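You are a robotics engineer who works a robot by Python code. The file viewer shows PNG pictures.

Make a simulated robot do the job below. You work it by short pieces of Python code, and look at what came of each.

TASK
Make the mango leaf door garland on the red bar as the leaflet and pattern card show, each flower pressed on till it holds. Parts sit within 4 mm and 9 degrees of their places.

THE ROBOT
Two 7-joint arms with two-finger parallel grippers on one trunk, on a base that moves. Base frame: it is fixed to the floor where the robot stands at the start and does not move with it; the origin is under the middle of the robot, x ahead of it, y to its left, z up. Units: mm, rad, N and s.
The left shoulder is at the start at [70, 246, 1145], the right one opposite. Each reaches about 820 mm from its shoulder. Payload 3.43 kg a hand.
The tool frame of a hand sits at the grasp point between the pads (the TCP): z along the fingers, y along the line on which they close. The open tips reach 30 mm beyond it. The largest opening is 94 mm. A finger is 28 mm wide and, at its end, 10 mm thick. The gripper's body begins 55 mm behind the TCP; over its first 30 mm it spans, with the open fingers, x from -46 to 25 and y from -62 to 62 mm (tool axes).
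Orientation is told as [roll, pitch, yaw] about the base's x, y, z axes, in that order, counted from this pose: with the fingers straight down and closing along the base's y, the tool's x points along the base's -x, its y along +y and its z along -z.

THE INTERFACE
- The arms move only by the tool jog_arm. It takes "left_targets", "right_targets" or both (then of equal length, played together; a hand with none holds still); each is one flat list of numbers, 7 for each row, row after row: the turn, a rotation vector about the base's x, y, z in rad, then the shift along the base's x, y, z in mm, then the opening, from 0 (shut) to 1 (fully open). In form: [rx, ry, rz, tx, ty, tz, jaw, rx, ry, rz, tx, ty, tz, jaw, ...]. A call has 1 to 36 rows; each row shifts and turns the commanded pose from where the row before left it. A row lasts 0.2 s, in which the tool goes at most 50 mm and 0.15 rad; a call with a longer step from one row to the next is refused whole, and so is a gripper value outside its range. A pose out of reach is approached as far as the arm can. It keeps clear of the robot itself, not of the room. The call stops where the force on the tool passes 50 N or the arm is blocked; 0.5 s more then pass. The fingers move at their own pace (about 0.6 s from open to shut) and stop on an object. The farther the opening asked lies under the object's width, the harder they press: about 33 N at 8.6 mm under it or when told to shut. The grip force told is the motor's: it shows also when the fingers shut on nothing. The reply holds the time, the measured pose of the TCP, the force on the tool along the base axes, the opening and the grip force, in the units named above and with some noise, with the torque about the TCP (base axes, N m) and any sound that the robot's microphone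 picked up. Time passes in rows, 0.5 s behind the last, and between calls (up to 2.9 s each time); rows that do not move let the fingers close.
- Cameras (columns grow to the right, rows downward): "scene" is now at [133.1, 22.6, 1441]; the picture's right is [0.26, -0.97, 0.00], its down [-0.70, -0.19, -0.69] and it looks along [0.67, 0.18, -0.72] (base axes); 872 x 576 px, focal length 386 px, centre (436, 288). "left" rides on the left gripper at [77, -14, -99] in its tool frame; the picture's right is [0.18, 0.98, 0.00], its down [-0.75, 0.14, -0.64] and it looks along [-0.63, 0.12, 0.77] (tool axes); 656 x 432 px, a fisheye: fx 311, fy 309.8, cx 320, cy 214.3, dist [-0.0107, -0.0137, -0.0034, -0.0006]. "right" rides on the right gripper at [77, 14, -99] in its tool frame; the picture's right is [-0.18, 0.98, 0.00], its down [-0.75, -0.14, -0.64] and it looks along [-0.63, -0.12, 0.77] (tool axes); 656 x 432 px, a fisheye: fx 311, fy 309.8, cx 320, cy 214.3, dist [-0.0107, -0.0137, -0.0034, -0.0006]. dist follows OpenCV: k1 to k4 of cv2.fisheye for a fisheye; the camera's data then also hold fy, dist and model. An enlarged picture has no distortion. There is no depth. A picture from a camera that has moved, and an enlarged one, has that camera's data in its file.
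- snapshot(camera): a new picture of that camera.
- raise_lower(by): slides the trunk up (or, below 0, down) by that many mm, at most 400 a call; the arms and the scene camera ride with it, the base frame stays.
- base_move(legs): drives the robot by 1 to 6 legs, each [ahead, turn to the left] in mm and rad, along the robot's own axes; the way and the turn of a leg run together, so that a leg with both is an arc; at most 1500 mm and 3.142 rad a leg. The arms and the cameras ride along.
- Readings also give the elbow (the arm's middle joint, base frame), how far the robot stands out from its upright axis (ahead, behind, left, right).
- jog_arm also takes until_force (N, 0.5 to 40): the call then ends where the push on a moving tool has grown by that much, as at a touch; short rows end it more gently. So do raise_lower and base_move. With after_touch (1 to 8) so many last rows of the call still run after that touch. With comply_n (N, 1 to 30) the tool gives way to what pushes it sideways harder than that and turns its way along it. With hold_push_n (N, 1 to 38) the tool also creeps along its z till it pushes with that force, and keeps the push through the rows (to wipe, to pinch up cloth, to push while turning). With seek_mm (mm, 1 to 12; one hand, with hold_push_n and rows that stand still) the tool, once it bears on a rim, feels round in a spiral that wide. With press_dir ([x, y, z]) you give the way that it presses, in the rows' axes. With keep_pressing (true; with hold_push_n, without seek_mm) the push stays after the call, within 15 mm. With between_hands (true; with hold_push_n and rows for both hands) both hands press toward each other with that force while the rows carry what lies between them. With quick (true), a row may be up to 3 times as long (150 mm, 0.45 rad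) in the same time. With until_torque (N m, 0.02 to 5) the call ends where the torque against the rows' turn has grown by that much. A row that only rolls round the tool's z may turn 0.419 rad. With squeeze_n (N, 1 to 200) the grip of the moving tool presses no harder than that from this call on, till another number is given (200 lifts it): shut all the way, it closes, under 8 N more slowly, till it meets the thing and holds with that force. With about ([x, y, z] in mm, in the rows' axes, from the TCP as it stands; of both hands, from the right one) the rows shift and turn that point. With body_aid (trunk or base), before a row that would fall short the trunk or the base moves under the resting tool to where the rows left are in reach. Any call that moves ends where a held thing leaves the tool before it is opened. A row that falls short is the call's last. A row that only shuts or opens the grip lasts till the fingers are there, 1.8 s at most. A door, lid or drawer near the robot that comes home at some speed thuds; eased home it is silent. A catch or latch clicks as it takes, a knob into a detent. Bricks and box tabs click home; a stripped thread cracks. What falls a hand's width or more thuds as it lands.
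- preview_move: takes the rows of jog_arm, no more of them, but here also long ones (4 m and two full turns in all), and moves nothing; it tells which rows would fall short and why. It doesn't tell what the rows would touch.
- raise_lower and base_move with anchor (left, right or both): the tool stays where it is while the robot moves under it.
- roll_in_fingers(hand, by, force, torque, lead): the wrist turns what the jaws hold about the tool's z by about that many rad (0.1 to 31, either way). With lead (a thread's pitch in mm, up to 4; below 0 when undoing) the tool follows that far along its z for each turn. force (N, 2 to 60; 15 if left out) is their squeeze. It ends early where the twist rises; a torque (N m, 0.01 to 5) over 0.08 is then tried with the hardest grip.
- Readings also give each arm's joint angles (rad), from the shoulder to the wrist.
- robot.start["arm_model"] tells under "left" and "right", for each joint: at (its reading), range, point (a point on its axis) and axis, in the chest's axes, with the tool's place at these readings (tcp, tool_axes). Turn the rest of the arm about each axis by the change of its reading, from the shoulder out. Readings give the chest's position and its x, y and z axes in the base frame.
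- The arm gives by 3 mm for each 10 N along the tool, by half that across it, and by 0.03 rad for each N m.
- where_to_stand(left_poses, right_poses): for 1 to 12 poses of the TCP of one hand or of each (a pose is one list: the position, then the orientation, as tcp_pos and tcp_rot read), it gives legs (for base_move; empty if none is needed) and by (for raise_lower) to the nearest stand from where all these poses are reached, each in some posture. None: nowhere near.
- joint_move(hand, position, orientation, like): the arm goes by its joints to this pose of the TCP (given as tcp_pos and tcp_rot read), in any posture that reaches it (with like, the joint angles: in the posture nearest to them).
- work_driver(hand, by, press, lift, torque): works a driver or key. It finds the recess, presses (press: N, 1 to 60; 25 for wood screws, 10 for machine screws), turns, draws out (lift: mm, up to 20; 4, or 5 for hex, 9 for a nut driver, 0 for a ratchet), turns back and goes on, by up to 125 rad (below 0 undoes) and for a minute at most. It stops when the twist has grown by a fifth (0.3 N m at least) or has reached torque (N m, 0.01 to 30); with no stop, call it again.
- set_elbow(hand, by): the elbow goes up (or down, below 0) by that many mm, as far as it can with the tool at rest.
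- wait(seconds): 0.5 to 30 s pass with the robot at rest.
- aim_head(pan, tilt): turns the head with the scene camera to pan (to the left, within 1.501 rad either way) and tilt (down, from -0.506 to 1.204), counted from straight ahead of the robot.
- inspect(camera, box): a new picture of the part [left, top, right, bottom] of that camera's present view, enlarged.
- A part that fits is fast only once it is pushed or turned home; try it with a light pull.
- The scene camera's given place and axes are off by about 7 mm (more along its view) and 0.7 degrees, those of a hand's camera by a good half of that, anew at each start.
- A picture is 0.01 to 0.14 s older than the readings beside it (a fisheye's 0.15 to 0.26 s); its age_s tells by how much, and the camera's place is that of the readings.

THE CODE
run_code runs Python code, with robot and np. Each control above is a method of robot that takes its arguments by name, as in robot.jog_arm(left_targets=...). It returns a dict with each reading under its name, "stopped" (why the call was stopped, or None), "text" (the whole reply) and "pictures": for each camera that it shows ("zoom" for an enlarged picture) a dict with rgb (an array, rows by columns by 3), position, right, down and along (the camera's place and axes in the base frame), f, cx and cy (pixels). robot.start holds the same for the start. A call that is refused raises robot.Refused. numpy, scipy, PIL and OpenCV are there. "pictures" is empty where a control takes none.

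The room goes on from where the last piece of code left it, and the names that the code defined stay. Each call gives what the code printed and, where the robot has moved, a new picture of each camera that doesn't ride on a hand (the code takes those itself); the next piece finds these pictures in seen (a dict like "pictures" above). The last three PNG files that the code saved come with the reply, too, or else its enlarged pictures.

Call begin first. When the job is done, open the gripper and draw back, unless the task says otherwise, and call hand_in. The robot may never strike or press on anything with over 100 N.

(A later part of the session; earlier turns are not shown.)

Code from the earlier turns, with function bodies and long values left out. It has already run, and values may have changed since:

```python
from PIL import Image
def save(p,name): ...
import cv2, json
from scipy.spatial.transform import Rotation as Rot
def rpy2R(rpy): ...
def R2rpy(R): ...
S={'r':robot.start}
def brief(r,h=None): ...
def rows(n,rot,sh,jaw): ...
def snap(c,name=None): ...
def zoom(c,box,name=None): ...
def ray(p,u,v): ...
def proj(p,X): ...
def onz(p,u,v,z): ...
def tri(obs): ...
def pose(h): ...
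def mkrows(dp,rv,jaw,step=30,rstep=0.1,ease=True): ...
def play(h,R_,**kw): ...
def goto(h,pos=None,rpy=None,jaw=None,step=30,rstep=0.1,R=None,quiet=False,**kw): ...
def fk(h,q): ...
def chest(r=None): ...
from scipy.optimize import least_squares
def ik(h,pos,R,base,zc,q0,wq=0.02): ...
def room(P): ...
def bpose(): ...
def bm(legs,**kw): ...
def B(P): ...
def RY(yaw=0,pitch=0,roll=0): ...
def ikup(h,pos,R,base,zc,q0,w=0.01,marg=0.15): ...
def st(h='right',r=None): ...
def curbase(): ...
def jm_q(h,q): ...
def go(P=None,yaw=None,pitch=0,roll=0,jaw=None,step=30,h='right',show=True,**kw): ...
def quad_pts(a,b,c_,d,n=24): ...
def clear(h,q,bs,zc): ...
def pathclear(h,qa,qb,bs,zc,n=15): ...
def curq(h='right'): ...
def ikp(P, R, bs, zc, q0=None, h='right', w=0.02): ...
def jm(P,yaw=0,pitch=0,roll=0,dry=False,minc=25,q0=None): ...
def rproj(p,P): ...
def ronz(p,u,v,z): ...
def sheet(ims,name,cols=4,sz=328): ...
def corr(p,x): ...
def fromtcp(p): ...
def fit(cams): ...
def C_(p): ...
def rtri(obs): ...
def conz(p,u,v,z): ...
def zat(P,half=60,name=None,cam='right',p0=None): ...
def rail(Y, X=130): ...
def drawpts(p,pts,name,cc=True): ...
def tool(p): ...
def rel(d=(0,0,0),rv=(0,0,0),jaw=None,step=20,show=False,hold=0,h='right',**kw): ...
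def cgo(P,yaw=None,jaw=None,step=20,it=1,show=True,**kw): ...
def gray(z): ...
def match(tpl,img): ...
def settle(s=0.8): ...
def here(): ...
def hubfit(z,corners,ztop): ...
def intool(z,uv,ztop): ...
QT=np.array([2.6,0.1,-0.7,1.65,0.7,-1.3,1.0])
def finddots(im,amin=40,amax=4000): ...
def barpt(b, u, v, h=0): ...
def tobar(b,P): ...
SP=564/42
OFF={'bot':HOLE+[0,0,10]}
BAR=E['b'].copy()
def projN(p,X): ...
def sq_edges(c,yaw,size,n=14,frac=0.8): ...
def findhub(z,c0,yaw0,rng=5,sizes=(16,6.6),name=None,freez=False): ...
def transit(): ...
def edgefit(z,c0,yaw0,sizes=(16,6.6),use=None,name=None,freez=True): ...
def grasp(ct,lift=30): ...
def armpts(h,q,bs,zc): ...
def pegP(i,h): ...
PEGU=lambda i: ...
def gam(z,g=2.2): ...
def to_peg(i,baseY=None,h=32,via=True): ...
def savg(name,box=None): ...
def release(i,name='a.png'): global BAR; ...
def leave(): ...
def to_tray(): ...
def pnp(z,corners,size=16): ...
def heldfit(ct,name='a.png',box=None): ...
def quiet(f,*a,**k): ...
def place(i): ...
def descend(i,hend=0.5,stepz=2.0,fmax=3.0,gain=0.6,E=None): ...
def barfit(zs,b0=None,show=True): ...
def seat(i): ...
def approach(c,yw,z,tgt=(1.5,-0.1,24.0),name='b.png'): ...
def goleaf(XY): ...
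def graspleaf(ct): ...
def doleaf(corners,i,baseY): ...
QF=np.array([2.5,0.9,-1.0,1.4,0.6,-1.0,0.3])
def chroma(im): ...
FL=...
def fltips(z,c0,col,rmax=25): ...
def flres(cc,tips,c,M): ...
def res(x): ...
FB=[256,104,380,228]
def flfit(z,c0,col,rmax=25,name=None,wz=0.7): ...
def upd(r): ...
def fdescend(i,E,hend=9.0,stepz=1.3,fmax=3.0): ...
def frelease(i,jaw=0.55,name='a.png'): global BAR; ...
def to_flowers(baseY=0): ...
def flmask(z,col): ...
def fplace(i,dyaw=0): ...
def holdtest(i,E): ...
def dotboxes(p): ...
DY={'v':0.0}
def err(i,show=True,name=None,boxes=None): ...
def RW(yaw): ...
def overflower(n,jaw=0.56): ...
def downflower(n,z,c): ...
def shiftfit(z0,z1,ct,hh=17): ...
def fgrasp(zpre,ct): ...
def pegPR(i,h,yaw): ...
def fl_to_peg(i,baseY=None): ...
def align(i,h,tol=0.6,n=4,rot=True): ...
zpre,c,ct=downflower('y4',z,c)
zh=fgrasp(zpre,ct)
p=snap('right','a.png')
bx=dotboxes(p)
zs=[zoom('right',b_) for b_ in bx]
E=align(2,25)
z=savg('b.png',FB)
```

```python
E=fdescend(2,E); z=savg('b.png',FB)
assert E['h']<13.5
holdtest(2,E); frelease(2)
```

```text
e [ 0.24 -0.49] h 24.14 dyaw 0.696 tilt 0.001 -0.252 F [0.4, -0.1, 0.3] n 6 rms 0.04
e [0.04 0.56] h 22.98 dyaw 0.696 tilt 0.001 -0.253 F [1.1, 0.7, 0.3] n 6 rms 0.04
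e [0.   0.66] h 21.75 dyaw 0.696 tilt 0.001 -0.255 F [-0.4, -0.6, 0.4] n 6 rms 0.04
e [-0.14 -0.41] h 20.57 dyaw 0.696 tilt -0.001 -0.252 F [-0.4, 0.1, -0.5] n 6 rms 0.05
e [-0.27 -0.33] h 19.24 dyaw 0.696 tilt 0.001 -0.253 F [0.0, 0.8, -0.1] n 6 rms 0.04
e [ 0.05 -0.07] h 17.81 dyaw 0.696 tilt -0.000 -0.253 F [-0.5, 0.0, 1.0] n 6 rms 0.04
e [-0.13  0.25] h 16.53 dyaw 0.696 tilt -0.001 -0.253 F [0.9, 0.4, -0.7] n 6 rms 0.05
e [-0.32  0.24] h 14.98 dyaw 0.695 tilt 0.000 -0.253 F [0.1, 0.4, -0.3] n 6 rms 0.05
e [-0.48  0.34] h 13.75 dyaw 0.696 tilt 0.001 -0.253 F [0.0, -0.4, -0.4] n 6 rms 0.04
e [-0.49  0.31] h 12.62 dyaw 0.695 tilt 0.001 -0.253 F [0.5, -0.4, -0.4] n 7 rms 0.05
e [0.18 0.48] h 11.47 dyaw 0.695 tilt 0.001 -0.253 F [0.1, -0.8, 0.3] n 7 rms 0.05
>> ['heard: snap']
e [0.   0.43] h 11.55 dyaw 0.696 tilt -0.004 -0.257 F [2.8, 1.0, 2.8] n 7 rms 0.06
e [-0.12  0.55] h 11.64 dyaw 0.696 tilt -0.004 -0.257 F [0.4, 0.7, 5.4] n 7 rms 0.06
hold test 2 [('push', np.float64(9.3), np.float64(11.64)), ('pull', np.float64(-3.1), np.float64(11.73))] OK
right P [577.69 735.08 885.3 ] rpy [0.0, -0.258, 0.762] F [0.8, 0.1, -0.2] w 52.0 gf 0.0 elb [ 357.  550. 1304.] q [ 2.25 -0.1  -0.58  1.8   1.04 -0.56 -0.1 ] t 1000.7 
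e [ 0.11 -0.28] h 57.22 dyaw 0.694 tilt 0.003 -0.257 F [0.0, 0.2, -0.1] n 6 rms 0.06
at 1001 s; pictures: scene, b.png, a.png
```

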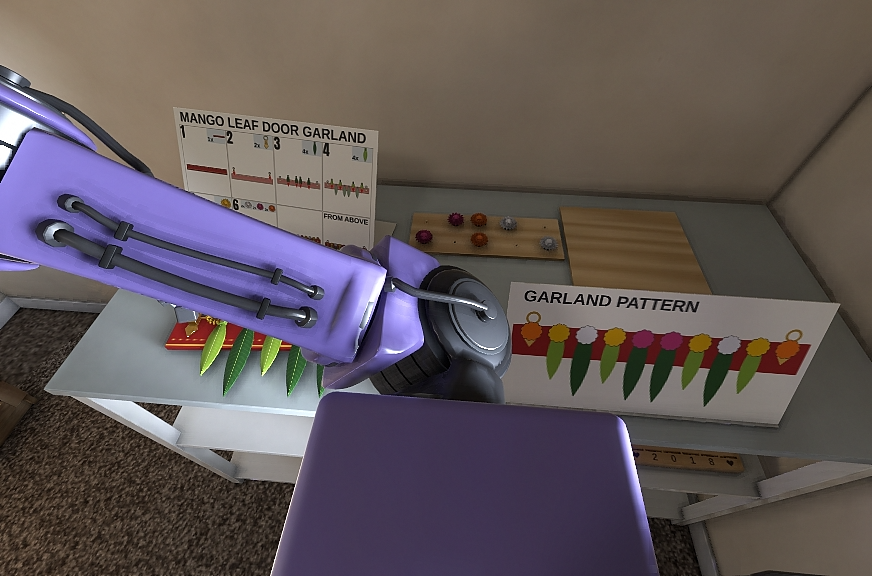

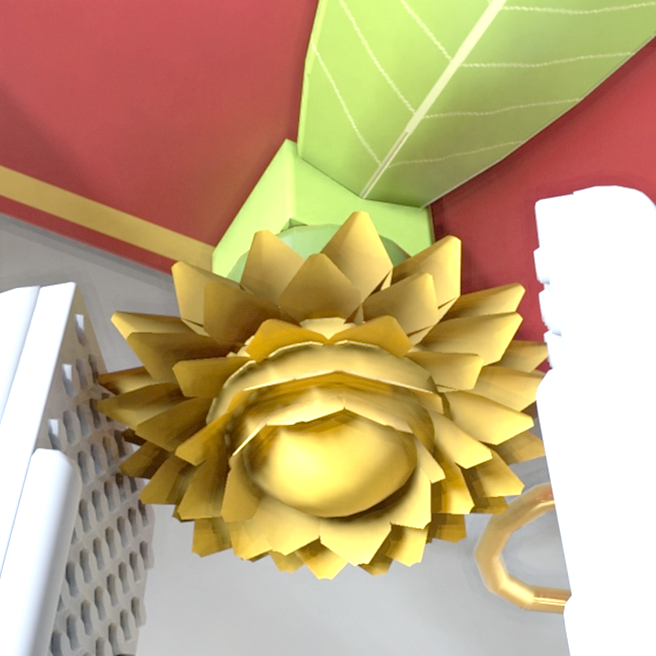

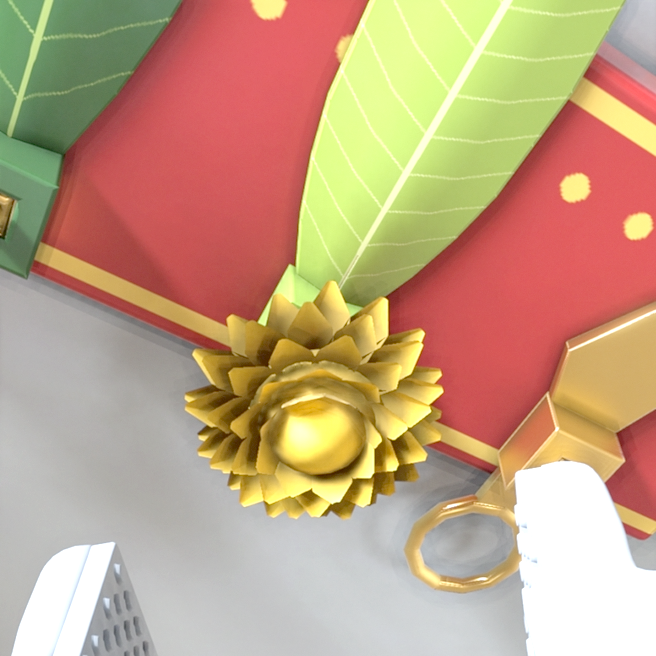

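```python
def match(tpl,img):
    m=cv2.matchTemplate(img,tpl,cv2.TM_CCOEFF_NORMED); mm=m[1:-1,1:-1]; y,x=np.unravel_index(mm.argmax(),mm.shape); y+=1; x+=1
    def sub(a,b,c): return np.clip(0.5*(a-c)/(a-2*b+c-1e-9),-1,1)
    return np.array([x+sub(*m[y,x-1:x+2]),y+sub(*m[y-1:y+2,x])]),m[y,x]
def to_flowers(baseY=0):
    P=room(pose('right')[0])
    r=rel((0,40 if P[1]<340 else 0,960-P[2]),step=25)
    if abs(bpose()[1]-baseY)>25:
        jm((620,max(bpose()[1]+400,350),1060),yaw=0.5,q0=QT); rail(baseY,X=126)
    jm((760,280,980),yaw=0.5,q0=QF)
quiet(to_flowers)
DY['v']=0.9; DY['p']=0.0
z,c=overflower('w1'); Image.open('b.png').save('a.png')
```

```text
base [126.27  -2.5 ] 1.5741 
jm q [ 2.51  0.72 -1.45  1.65  1.02 -1.02 -1.06] e 0.0 elb [ 585.  191. 1300.] {'card': 120, 'cardback': 139, 'leaflet': 136, 'back': 152, 'side': 481, 'tcpz': 911}
right P [838.25  96.42 910.8 ] rpy [0.003, 0.0, 0.902] F [-0.4, 0.4, -0.5] w 52.0 gf 0.0 elb [ 587.  182. 1307.] q [ 2.57  0.73 -1.45  1.64  0.95 -0.99 -1.03] t 1010.5 
flower [840.37  95.19 790.48] in tool [ 0.32 -0.65 75.03] n 18 rms 0.46
at 1013 s; pictures: scene, b.png, a.png
```

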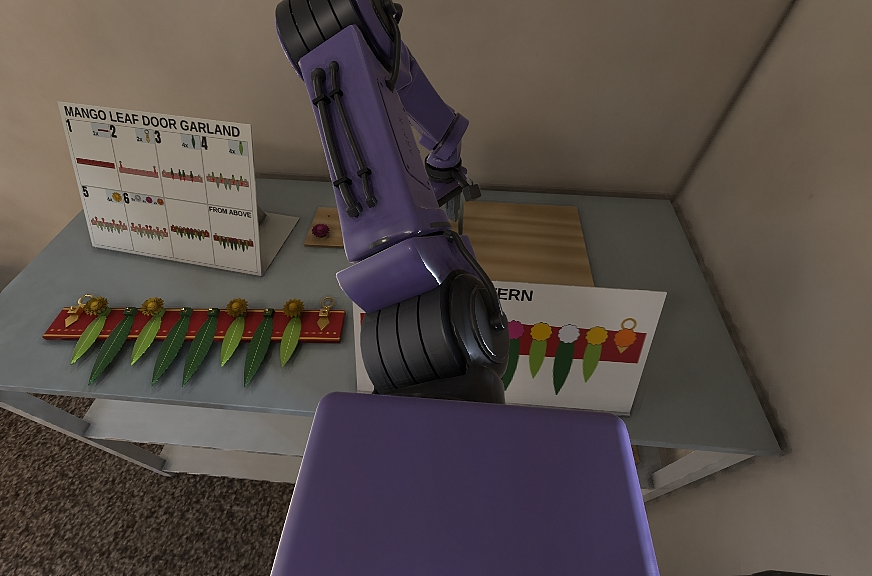

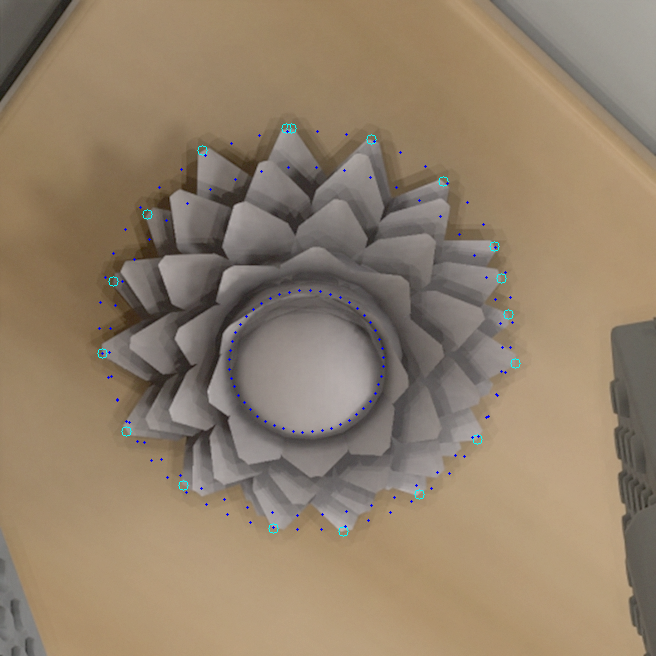

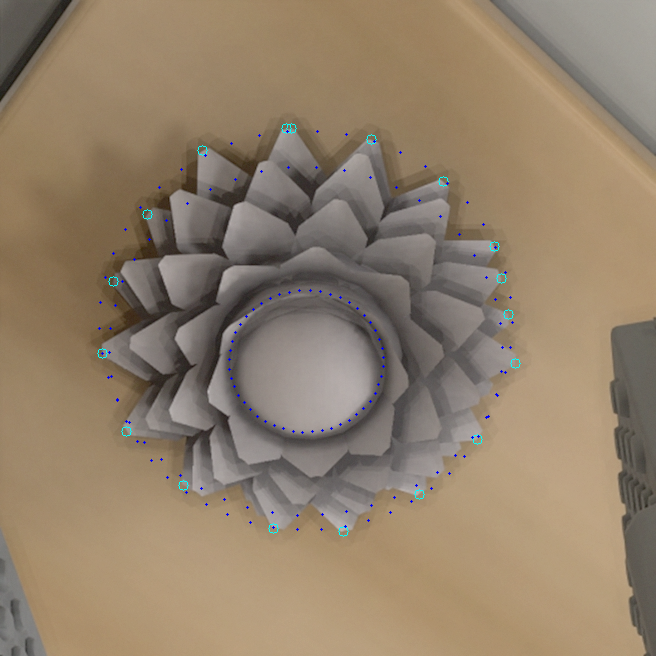

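```python
zpre,c,ct=downflower('w1',z,c)
zh=fgrasp(zpre,ct)
quiet(fl_to_peg,8)
E=align(8,24.5); print(S['dots']); snap('right','a.png')
```

```text
flower [839.86  96.61 791.35] in tool [ 0.07  0.34 54.07] n 19 rms 0.48
flower [839.44  95.31 790.75] in tool [ 0.39 -0.22 35.88] n 19 rms 0.50
right P [838.51  95.54 826.3 ] rpy [-0.002, -0.003, 0.901] F [0.4, -0.3, -0.1] w 52.0 gf 0.1 elb [ 617.  170. 1259.] q [ 2.49  0.91 -1.31  1.58  0.94 -0.81 -1.11] t 1017.8 
right P [839.33  95.19 860.8 ] rpy [-0.003, -0.003, 0.902] F [0.1, -0.7, 0.0] w 39.8 gf 19.1 elb [ 606.  175. 1277.] q [ 2.53  0.83 -1.37  1.62  0.94 -0.87 -1.08] t 1022.8 
shift [ 0.01 -0.16 -0.  ] score 0.97
[-0.1  -0.13 35.88] y seen -0.37
e [-0.26 -1.29] h 40.71 dyaw 0.899 tilt 0.001 -0.001 F [0.7, 0.0, -1.2] n 6 rms 0.05
e [ 0.16 -0.48] h 24.05 dyaw 0.899 tilt 0.001 -0.001 F [0.3, 0.0, -0.4] n 6 rms 0.04
[12, 16, 20, 24, 28, 32]
at 1032 s; pictures: scene, b.png, c.png, a.png
```

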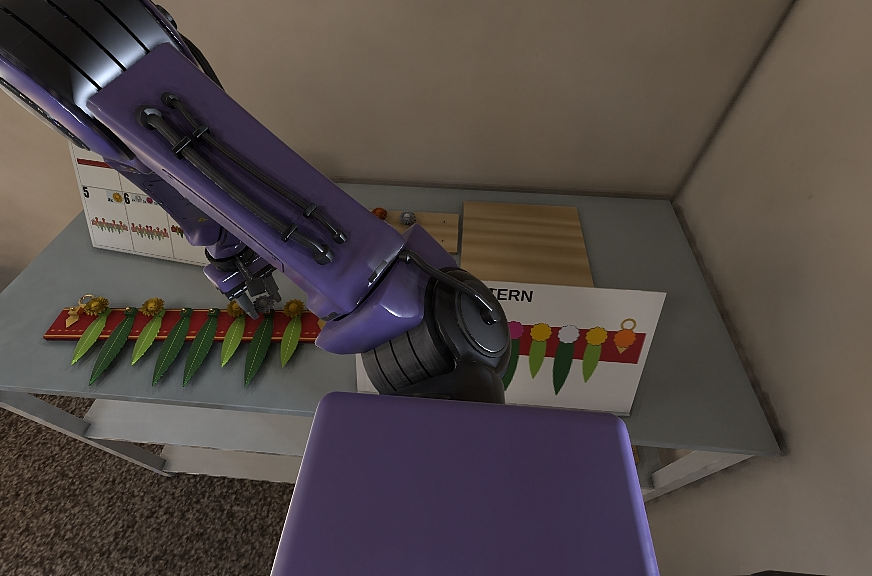

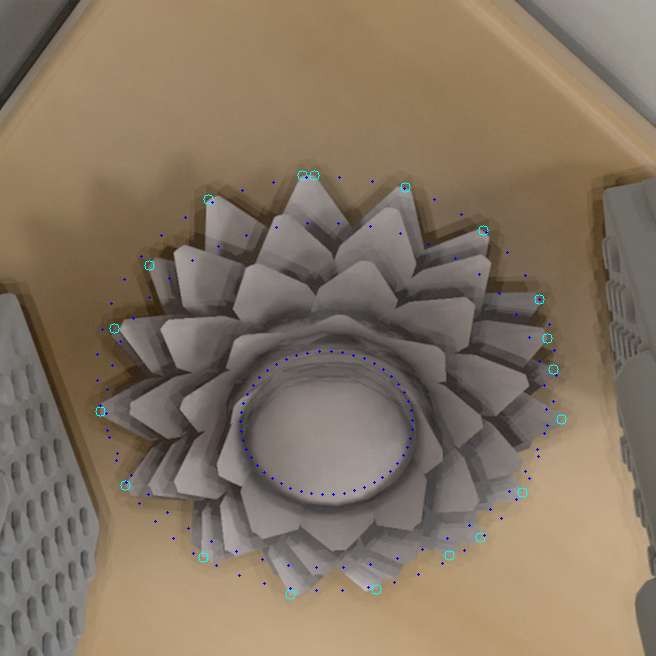

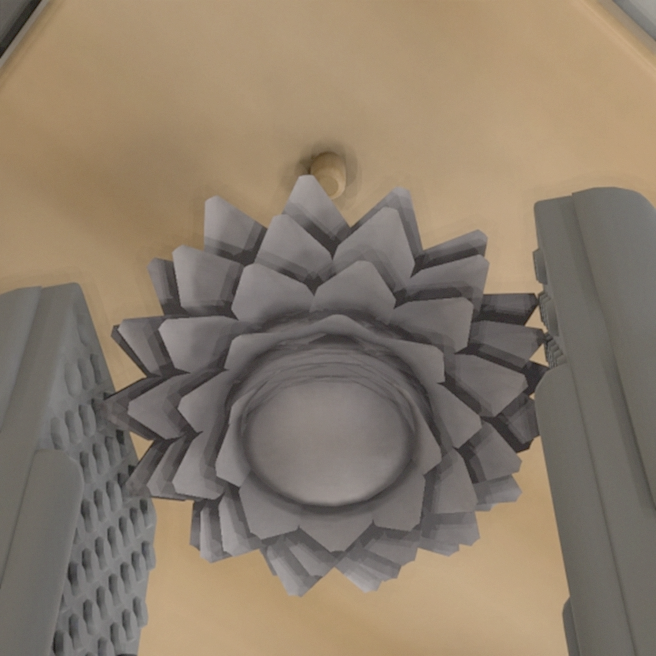

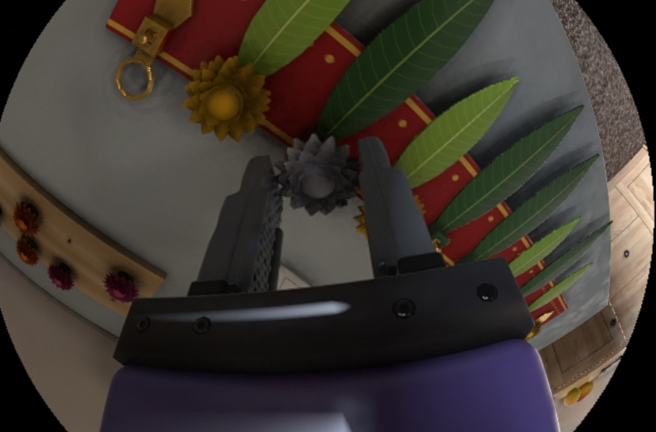

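```python
def finish(i,E):
    E=fdescend(i,E)
    assert E['h']<13.5
    holdtest(i,E); frelease(i,jaw=0.53)
finish(8,E)
quiet(to_flowers)
z,c=overflower('w2')
zpre,c,ct=downflower('w2',z,c)
```

```text
e [ 0.13 -0.42] h 23.03 dyaw 0.899 tilt -0.000 0.000 F [-0.5, 0.2, -0.3] n 6 rms 0.03
e [-0.02 -0.29] h 21.49 dyaw 0.899 tilt 0.001 -0.000 F [0.4, 0.4, 0.9] n 7 rms 0.05
e [ 0.88 -0.72] h 24.25 dyaw 0.896 tilt 0.000 0.002 F [-0.2, 0.2, 0.5] n 7 rms 0.94
e [-0.15  0.84] h 19.16 dyaw 0.899 tilt 0.002 -0.000 F [-0.7, 0.6, -0.6] n 6 rms 0.03
e [-0.24  0.83] h 18.01 dyaw 0.899 tilt 0.003 0.000 F [0.5, -0.1, 0.1] n 7 rms 0.04
e [ 0.63 -0.66] h 20.69 dyaw 0.896 tilt -0.001 -0.000 F [-0.4, -0.4, -0.4] n 8 rms 0.85
e [-0.39 -0.05] h 15.69 dyaw 0.899 tilt 0.000 -0.002 F [-0.3, 0.5, 0.9] n 7 rms 0.04
e [-0.46  0.  ] h 14.46 dyaw 0.899 tilt 0.000 0.000 F [0.1, 0.1, -0.1] n 7 rms 0.05
e [-0.44  0.06] h 12.10 dyaw 0.899 tilt 0.001 -0.001 F [-0.1, -1.2, 0.5] n 8 rms 0.07
e [-0.36  0.06] h 11.48 dyaw 0.899 tilt 0.000 -0.001 F [-0.2, 0.4, 1.0] n 8 rms 0.04
>> ['heard: snap']
e [ 0.04 -0.05] h 11.85 dyaw 0.899 tilt -0.003 -0.002 F [-0.7, -0.1, 3.1] n 8 rms 0.04
hold test 8 [('push', np.float64(10.1), np.float64(11.81)), ('pull', np.float64(-2.4), np.float64(11.85))] OK
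right P [604.38 417.06 885.6 ] rpy [-0.002, 0.003, 0.964] F [0.7, -0.2, -0.2] w 50.0 gf 0.1 elb [ 441.  277. 1332.] q [ 2.4   0.18 -0.58  1.85  0.64 -0.72 -0.13] t 1056.5 
e [-0.92  0.67] h 57.53 dyaw 0.898 tilt -0.003 0.003 F [-0.6, 0.1, 0.2] n 7 rms 0.06
jm q [ 2.48  0.85 -1.23  1.27  0.79 -1.13 -0.64] e 0.0 elb [ 607.  184. 1271.] {'card': 120, 'cardback': 140, 'leaflet': 133, 'back': 94, 'side': 481, 'tcpz': 911}
right P [895.78 183.5  909.7 ] rpy [0.002, 0.002, 0.9] F [-0.4, 0.3, 0.0] w 50.0 gf 0.1 elb [ 605.  182. 1274.] q [ 2.49  0.85 -1.23  1.27  0.77 -1.12 -0.63] t 1061.8 
flower [897.76 182.73 790.07] in tool [-1.02 -0.49 75.96] n 19 rms 0.38
flower [897.81 182.23 789.15] in tool [ 0.98  0.11 52.16] n 19 rms 0.37
flower [897.42 183.33 789.73] in tool [ 0.16  0.23 37.11] n 18 rms 0.33
right P [897.89 183.44 827.2 ] rpy [-0.006, -0.002, 0.907] F [0.3, -0.5, 0.2] w 52.9 gf 0.0 elb [ 627.  178. 1217.] q [ 2.33  1.   -1.04  1.2   0.72 -0.97 -0.68] t 1069.2
at 1069 s; pictures: scene, a.png, b.png
```

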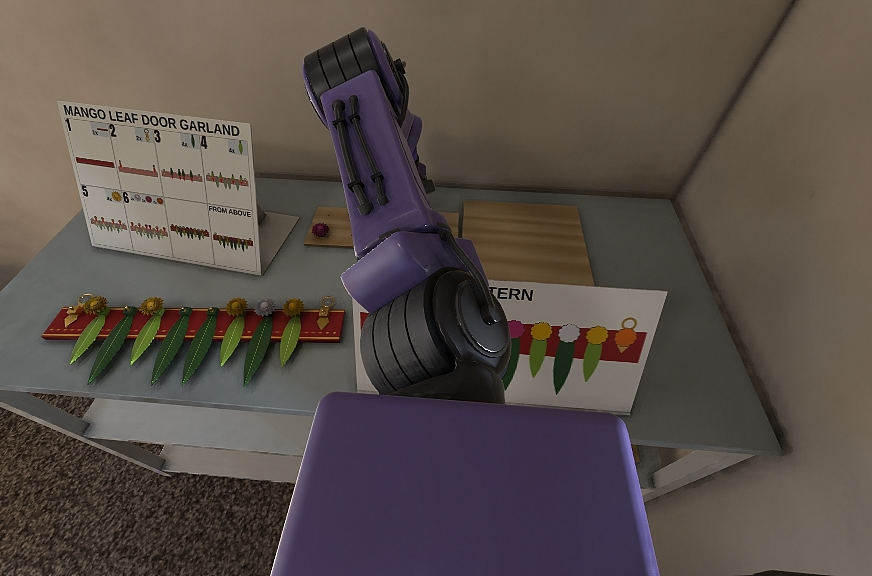

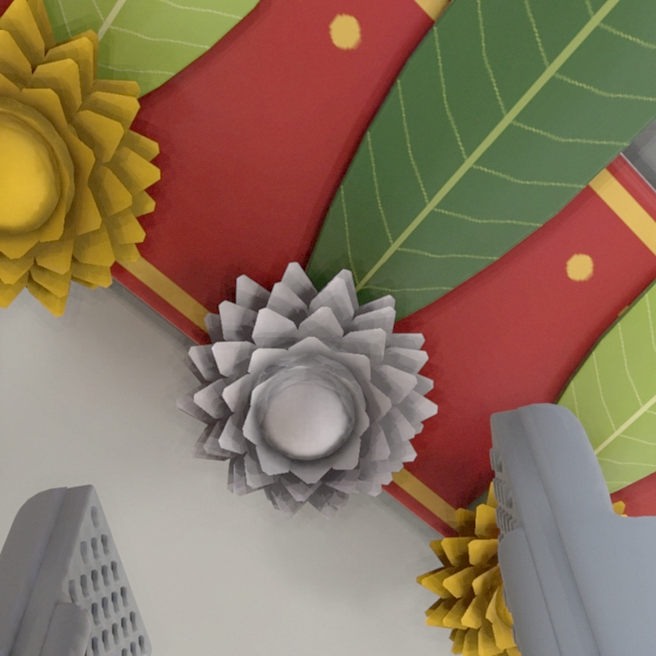

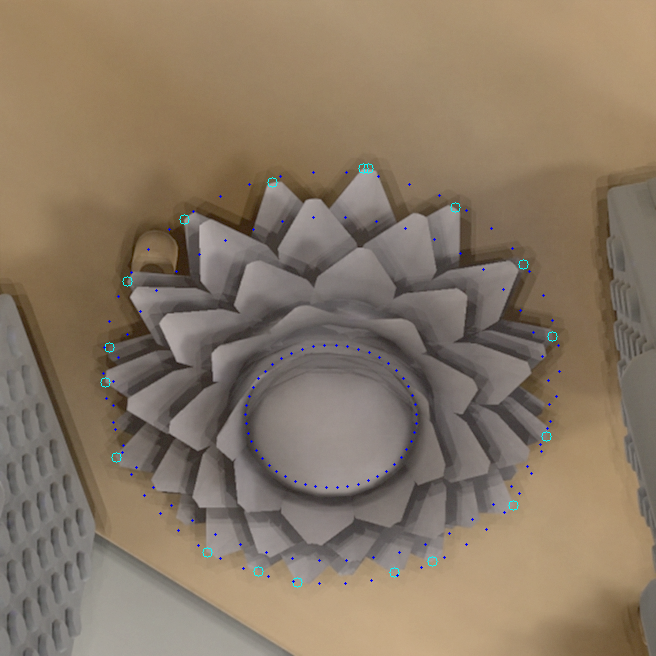

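```python
def barfit(zs,b0=None,show=True):
    b0=BAR if b0 is None else b0; D={}
    for z in zs:
        cc=C_(z)
        for d in finddots(z['rgb']):
            uv=tobar(b0,ronz(cc,*d,b0[2])); j=round(uv[0]/SP)
            if 0<=j<=40 and abs(uv[1])<7 and j not in D and (j%4==0 or j<4 or j>36): D[j]=(cc,j,d)
    uc=tobar(b0,tool(zs[0])[0])[0]
    def res(b,ob):
        out=[]
        for cc,j,d in ob:
            Pt=barpt(b,j*SP,0,b[4]*(j*SP-uc)); out+=list((rproj(cc,Pt)-d)*np.linalg.norm(B(Pt)-cc['position'])/cc['f'])
        return np.r_[out,(b[2]-b0[2])*0.1,b[4]/0.002*0.1,(b[3]-b0[3])/0.004*0.1]
    def solve(ob):
        assert len(ob)>=3,'few dots'
        s=least_squares(res,np.r_[b0,0],args=(ob,),x_scale=[1,1,1,0.002,0.002]); return np.sqrt(np.mean(s.fun**2)),s.x,ob
    rms,x,ob=solve(list(D.values()))
    while rms>0.16: rms,x,ob=min((solve(ob[:k]+ob[k+1:]) for k in range(len(ob))),key=lambda t:t[0])
    S['dots']=sorted(o[1] for o in ob); S['rms']=rms
    if show: print('bar',x[:3],round(x[3],4),'dots',S['dots'],'rms',round(rms,3))
    return x[:4]
zh=fgrasp(zpre,ct)
quiet(fl_to_peg,3,baseY=185)
E=align(3,24.5); print(S['dots'])
finish(3,E)
```

```text
right P [897.53 184.32 861.4 ] rpy [-0.006, -0.002, 0.907] F [0.2, -0.6, -0.3] w 39.7 gf 19.7 elb [ 620.  180. 1242.] q [ 2.41  0.93 -1.13  1.24  0.74 -1.03 -0.67] t 1074.6 
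shift [-0.08 -0.3   0.  ] score 0.96
[-0.42 -0.13 37.11] y seen -0.07
base [125.13 183.66] 1.5747 
e [1.8  1.08] h 39.18 dyaw 0.900 tilt -0.002 0.000 F [0.9, 0.2, -0.2] n 7 rms 0.05
e [ 0.4  -0.83] h 24.52 dyaw 0.900 tilt -0.001 -0.000 F [0.7, -0.2, -0.2] n 7 rms 0.06
e [0.4  0.22] h 24.61 dyaw 0.900 tilt -0.001 0.001 F [0.4, 0.0, 0.3] n 7 rms 0.04
[0, 1, 2, 3, 4, 8, 12]
e [0.29 0.27] h 23.21 dyaw 0.900 tilt -0.002 -0.000 F [-0.1, 0.4, 0.1] n 7 rms 0.06
e [0.18 0.34] h 22.20 dyaw 0.900 tilt -0.001 0.001 F [0.1, -0.1, -0.1] n 7 rms 0.04
e [-0.61 -0.16] h 20.91 dyaw 0.900 tilt -0.001 -0.001 F [0.8, 0.4, 0.0] n 7 rms 0.05
e [-0.13 -0.18] h 19.60 dyaw 0.900 tilt -0.004 0.000 F [0.0, 0.5, -0.6] n 7 rms 0.06
e [0.04 0.06] h 18.11 dyaw 0.900 tilt -0.001 0.000 F [1.0, 0.5, -0.2] n 7 rms 0.06
e [-0.08  0.11] h 17.02 dyaw 0.900 tilt -0.001 -0.001 F [-0.3, -1.1, 0.6] n 7 rms 0.04
e [-0.19  0.18] h 15.87 dyaw 0.900 tilt -0.001 -0.002 F [0.9, 0.2, -1.4] n 7 rms 0.05
e [-0.24  0.23] h 14.74 dyaw 0.900 tilt -0.003 0.000 F [0.0, -1.0, 0.1] n 7 rms 0.06
e [-0.44  0.36] h 13.07 dyaw 0.900 tilt 0.000 -0.001 F [-0.4, 0.0, -0.1] n 7 rms 0.06
e [0.14 0.36] h 12.00 dyaw 0.900 tilt -0.001 0.000 F [-0.2, -0.3, 0.3] n 7 rms 0.05
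>> ['heard: snap']
e [-0.3   0.15] h 11.67 dyaw 0.900 tilt 0.003 -0.001 F [-0.2, 1.0, 2.2] n 7 rms 0.04
e [-0.31  0.15] h 11.62 dyaw 0.899 tilt 0.003 -0.001 F [0.8, 0.7, 4.4] n 7 rms 0.04
hold test 3 [('push', np.float64(9.5), np.float64(11.56)), ('pull', np.float64(-2.5), np.float64(11.77))] OK
right P [585.77 686.42 886.6 ] rpy [0.001, 0.0, 0.969] F [-0.1, -0.6, 0.7] w 49.7 gf 0.1 elb [ 460.  476. 1311.] q [ 2.32  0.28 -0.38  1.58  0.37 -0.83  0.26] t 1114.6 
e [-0.3   0.48] h 55.95 dyaw 0.901 tilt 0.002 -0.000 F [-0.1, -0.9, 0.4] n 7 rms 0.05
at 1115 s; pictures: scene, c.png, a.png
```

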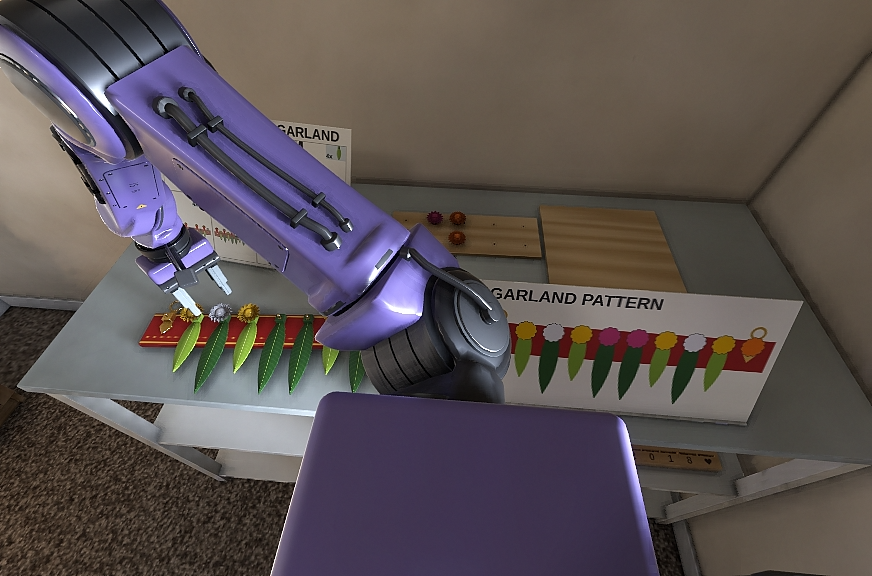

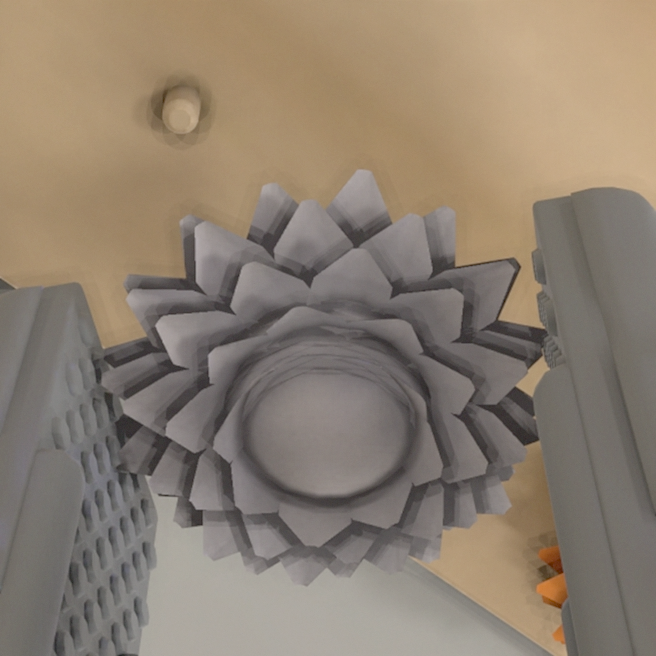

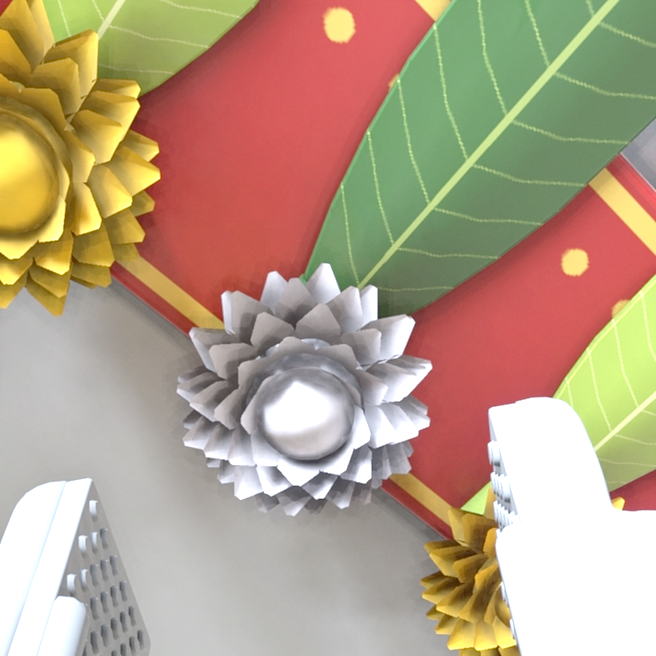

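```python
quiet(to_flowers)
DY['v']=1.5; DY['p']=-0.25
FL['m1']=np.array([837.5,375.5])
z,c=overflower('m1')
zpre,c,ct=downflower('m1',z,c)
```

```text
base [125.37   0.44] 1.5748 
jm q [ 2.46  0.66 -1.05  1.48  1.01 -0.95 -1.34] e 0.0 elb [ 571.  214. 1298.] {'card': 120, 'cardback': 139, 'leaflet': 117, 'back': 149, 'side': 479, 'tcpz': 910}
right P [837.38 309.17 911.3 ] rpy [0.004, -0.249, 1.506] F [0.8, -0.8, 0.9] w 49.7 gf 0.1 elb [ 574.  205. 1299.] q [ 2.5   0.69 -1.04  1.47  0.94 -0.93 -1.31] t 1123.5 
flower [836.36 376.22 790.12] in tool [11.7   2.27 73.75] n 15 rms 0.58
flower [837.11 376.68 790.34] in tool [ 7.69  0.53 52.21] n 13 rms 1.99
flower [837.9  382.84 786.54] in tool [-2.06 -1.29 40.16] n 14 rms 3.13
flower [836.8  376.43 790.32] in tool [ 8.92  0.91 30.85] n 12 rms 0.54
right P [836.33 377.96 823.1 ] rpy [-0.005, -0.246, 1.496] F [-0.5, -2.3, 2.2] w 52.8 gf 0.4 elb [ 594.  233. 1225.] q [ 2.15  0.81 -0.69  1.21  0.9  -0.82 -1.2 ] t 1133.1
at 1133 s; pictures: scene, b.png
```

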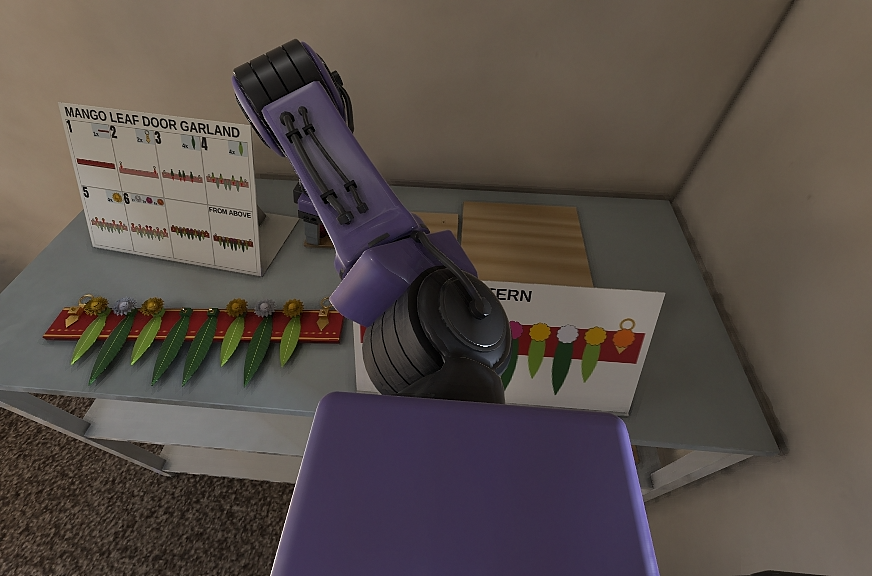

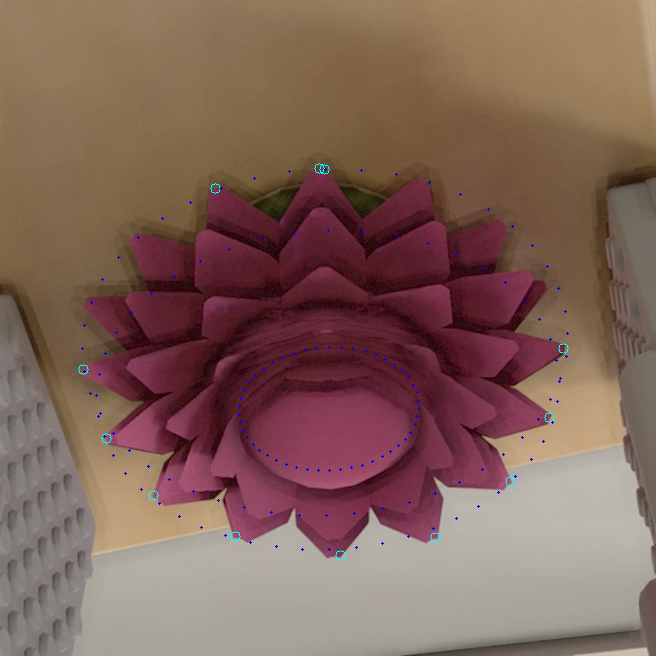

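```python
r=rel((0,0,5),show=True)
r_,g_,b_=chroma(zpre['rgb']); print([(round(r_[v,u],2),round(g_[v,u],2),round(b_[v,u],2)) for u,v in [(160,260),(420,200),(480,250),(330,420),(520,180),(560,260),(100,200)]])
def flmask(z,col):
    r_,g_,b_=chroma(z['rgb'])
    if col=='y': m=(b_<0.112)&(g_>0.30)&(r_>g_)
    elif col=='o': m=(r_>0.58)
    elif col=='m': m=(g_-b_<0.05)&(r_-g_>0.17)
    elif col=='w': m=(b_>0.265)&(r_<0.41)
    return m
c,ct=flfit(zpre,np.array([836.8,376.4,790.3]),'m',name='a.png')
def downflower(n,z,c,dzs=(17,0,0)):
    Rw=RW(DY['v']); hz=21.8 if DY['p'] else 22.0
    tgt=np.array([0,-0.1,hz])-Rw.T@np.array([0,0,14.])
    for k,dz in enumerate(dzs):
        P0,Rt=tool(z); d=c+[0,0,dz]-Rw@tgt-P0
        r=rel(d,Rot.from_matrix(Rw@Rt.T).as_rotvec() if k<1 else (0,0,0),step=7)
        if r['stopped']: raise Exception('stopped')
        settle(); z=zoom('right',[256,84,380,208] if dz>0 else FB); c0=c; c,ct=flfit(z,c,n[0],name='b.png')
        assert np.linalg.norm(c-c0)<4,'fit jumped'
        if dz==0 and abs(ct[2]-tgt[2])<1.6 and abs(ct[0]-tgt[0])<1.8 and abs(ct[1]-tgt[1])<0.9: break
    st(); return z,c,ct
settle(); z=zoom('right',FB); c,ct=flfit(z,c,'m')
zpre,c,ct=downflower('m1',z,c,dzs=(0,0,0))
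```

```text
right P [836.74 379.29 827.5 ] rpy [-0.008, -0.251, 1.495] F [-1.4, -0.7, 0.8] w 52.8 gf 0.1 elb [ 594.  240. 1227.] q [ 2.15  0.79 -0.71  1.23  0.93 -0.83 -1.22] t 1133.7 
[(np.float64(0.64), np.float64(0.13), np.float64(0.24)), (np.float64(0.63), np.float64(0.14), np.float64(0.24)), (np.float64(0.63), np.float64(0.14), np.float64(0.22)), (np.float64(0.58), np.float64(0.15), np.float64(0.27)), (np.float64(0.52), np.float64(0.31), np.float64(0.18)), (np.float64(0.49), np.float64(0.31), np.float64(0.19)), (np.float64(0.48), np.float64(0.33), np.float64(0.19))]
flower [836.94 376.17 790.55] in tool [ 9.11  0.75 30.57] n 17 rms 0.51
flower [836.38 375.73 790.85] in tool [10.31  0.89 34.61] n 17 rms 0.47
flower [837.23 375.42 790.63] in tool [ 3.76 -0.62 34.56] n 17 rms 0.54
right P [834.34 371.91 824.8 ] rpy [0.004, -0.247, 1.505] F [-1.7, 0.6, 0.4] w 52.8 gf 0.1 elb [ 593.  238. 1228.] q [ 2.17  0.8  -0.72  1.24  0.93 -0.83 -1.24] t 1136.2
at 1136 s; pictures: scene, a.png, b.png
```

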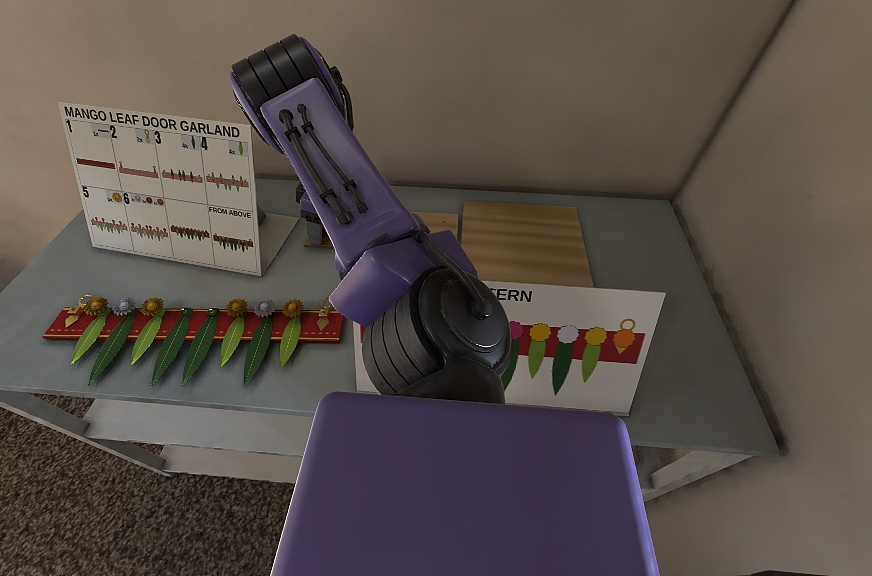

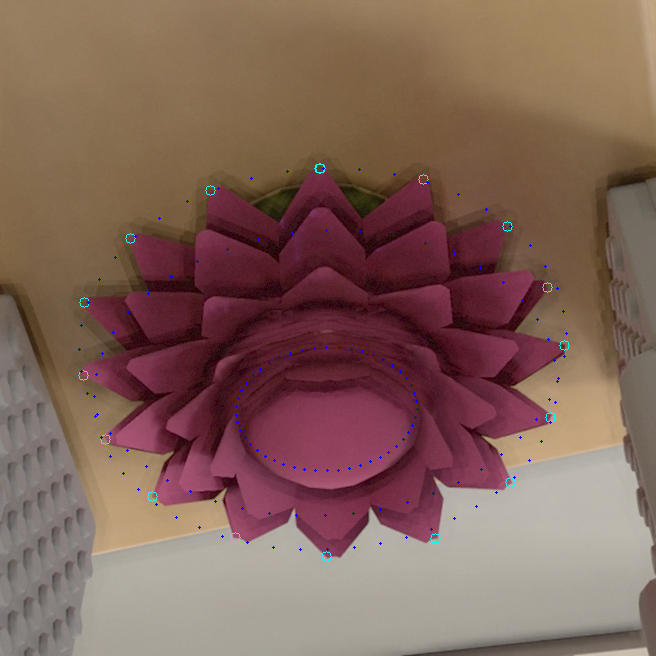

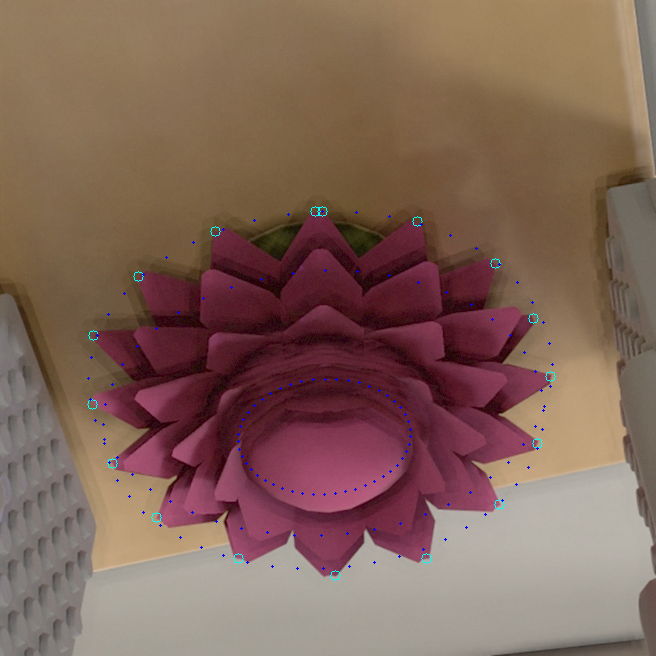

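```python
zh=fgrasp(zpre,ct)
DY['v']=0.9
fl_to_peg(6)
E=align(6,24.5); print(S['dots']); savg('b.png',FB)
finish(6,E)
```

```text
right P [835.91 372.42 861.5 ] rpy [0.006, -0.255, 1.502] F [-0.1, 0.1, -1.3] w 39.6 gf 19.3 elb [ 586.  233. 1254.] q [ 2.27  0.76 -0.8   1.28  0.92 -0.88 -1.2 ] t 1141.3 
shift [-0.41  0.23  0.1 ] score 0.96
[ 2.85 -0.13 34.66] y seen -0.38
jm q [ 2.45  0.18 -0.43  1.7   0.35 -0.58  0.16] e 0.0 elb [ 435.  270. 1341.] {'card': 120, 'cardback': 138, 'leaflet': 67, 'back': 197, 'side': 479, 'tcpz': 932}
right P [596.81 519.38 931.5 ] rpy [0.001, -0.245, 0.968] F [0.2, -0.2, 0.4] w 39.6 gf 19.2 elb [ 437.  268. 1343.] q [ 2.45  0.18 -0.43  1.7   0.34 -0.58  0.17] t 1149.7 
right P [595.7  519.51 866.9 ] rpy [-0.001, -0.246, 0.971] F [-0.6, -0.7, -0.8] w 39.6 gf 19.2 elb [ 451.  296. 1309.] q [ 2.3   0.24 -0.37  1.66  0.32 -0.44  0.12] t 1151.8 
e [1.43 1.32] h 38.57 dyaw 0.904 tilt 0.001 -0.246 F [-0.3, 0.3, -0.3] n 10 rms 0.06
e [ 0.11 -0.25] h 24.45 dyaw 0.894 tilt 0.005 -0.254 F [-0.4, -0.5, -0.2] n 9 rms 0.04
[0, 1, 2, 3, 8, 12, 16, 20, 24]
e [0.01 0.54] h 23.33 dyaw 0.894 tilt 0.006 -0.253 F [0.1, 0.3, 0.1] n 9 rms 0.04
e [-0.17  0.56] h 22.20 dyaw 0.894 tilt 0.005 -0.254 F [0.2, -0.1, -0.7] n 9 rms 0.04
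e [-0.22 -0.32] h 20.82 dyaw 0.894 tilt 0.006 -0.253 F [-0.6, -0.3, 0.7] n 9 rms 0.04
e [ 0.5  -0.15] h 19.44 dyaw 0.894 tilt 0.006 -0.252 F [-0.4, 0.1, -0.4] n 7 rms 0.05
e [-0.68 -0.12] h 18.15 dyaw 0.894 tilt 0.006 -0.252 F [0.1, 0.3, -0.1] n 7 rms 0.05
e [ 0.13 -0.06] h 16.86 dyaw 0.894 tilt 0.007 -0.253 F [-1.2, 0.6, 0.3] n 7 rms 0.04
e [-0.02 -0.01] h 15.77 dyaw 0.894 tilt 0.005 -0.254 F [-0.2, 0.2, 0.4] n 7 rms 0.03
e [-0.12  0.03] h 14.49 dyaw 0.894 tilt 0.005 -0.254 F [-0.7, 0.0, 0.3] n 7 rms 0.04
e [0.26 0.28] h 13.30 dyaw 0.894 tilt 0.004 -0.251 F [1.1, -0.1, 0.0] n 7 rms 0.05
e [0.05 0.35] h 12.00 dyaw 0.894 tilt 0.006 -0.253 F [0.5, -0.7, -0.1] n 7 rms 0.05
>> ['heard: snap']
e [-0.23  0.3 ] h 11.61 dyaw 0.896 tilt -0.002 -0.253 F [1.0, 1.5, 2.7] n 7 rms 0.04
e [-0.23  0.28] h 11.61 dyaw 0.896 tilt -0.002 -0.254 F [0.3, 0.9, 5.1] n 7 rms 0.03
hold test 6 [('push', np.float64(9.4), np.float64(11.66)), ('pull', np.float64(-2.4), np.float64(11.62))] OK
right P [594.07 521.4  885.6 ] rpy [-0.003, -0.252, 0.963] F [0.2, 1.0, 0.3] w 49.9 gf 0.0 elb [ 446.  290. 1316.] q [ 2.34  0.22 -0.39  1.68  0.33 -0.47  0.14] t 1180.2 
e [-0.55 -0.14] h 56.32 dyaw 0.897 tilt -0.002 -0.251 F [0.1, -0.3, 0.7] n 10 rms 0.04
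at 1181 s; pictures: scene, c.png, b.png, a.png
```

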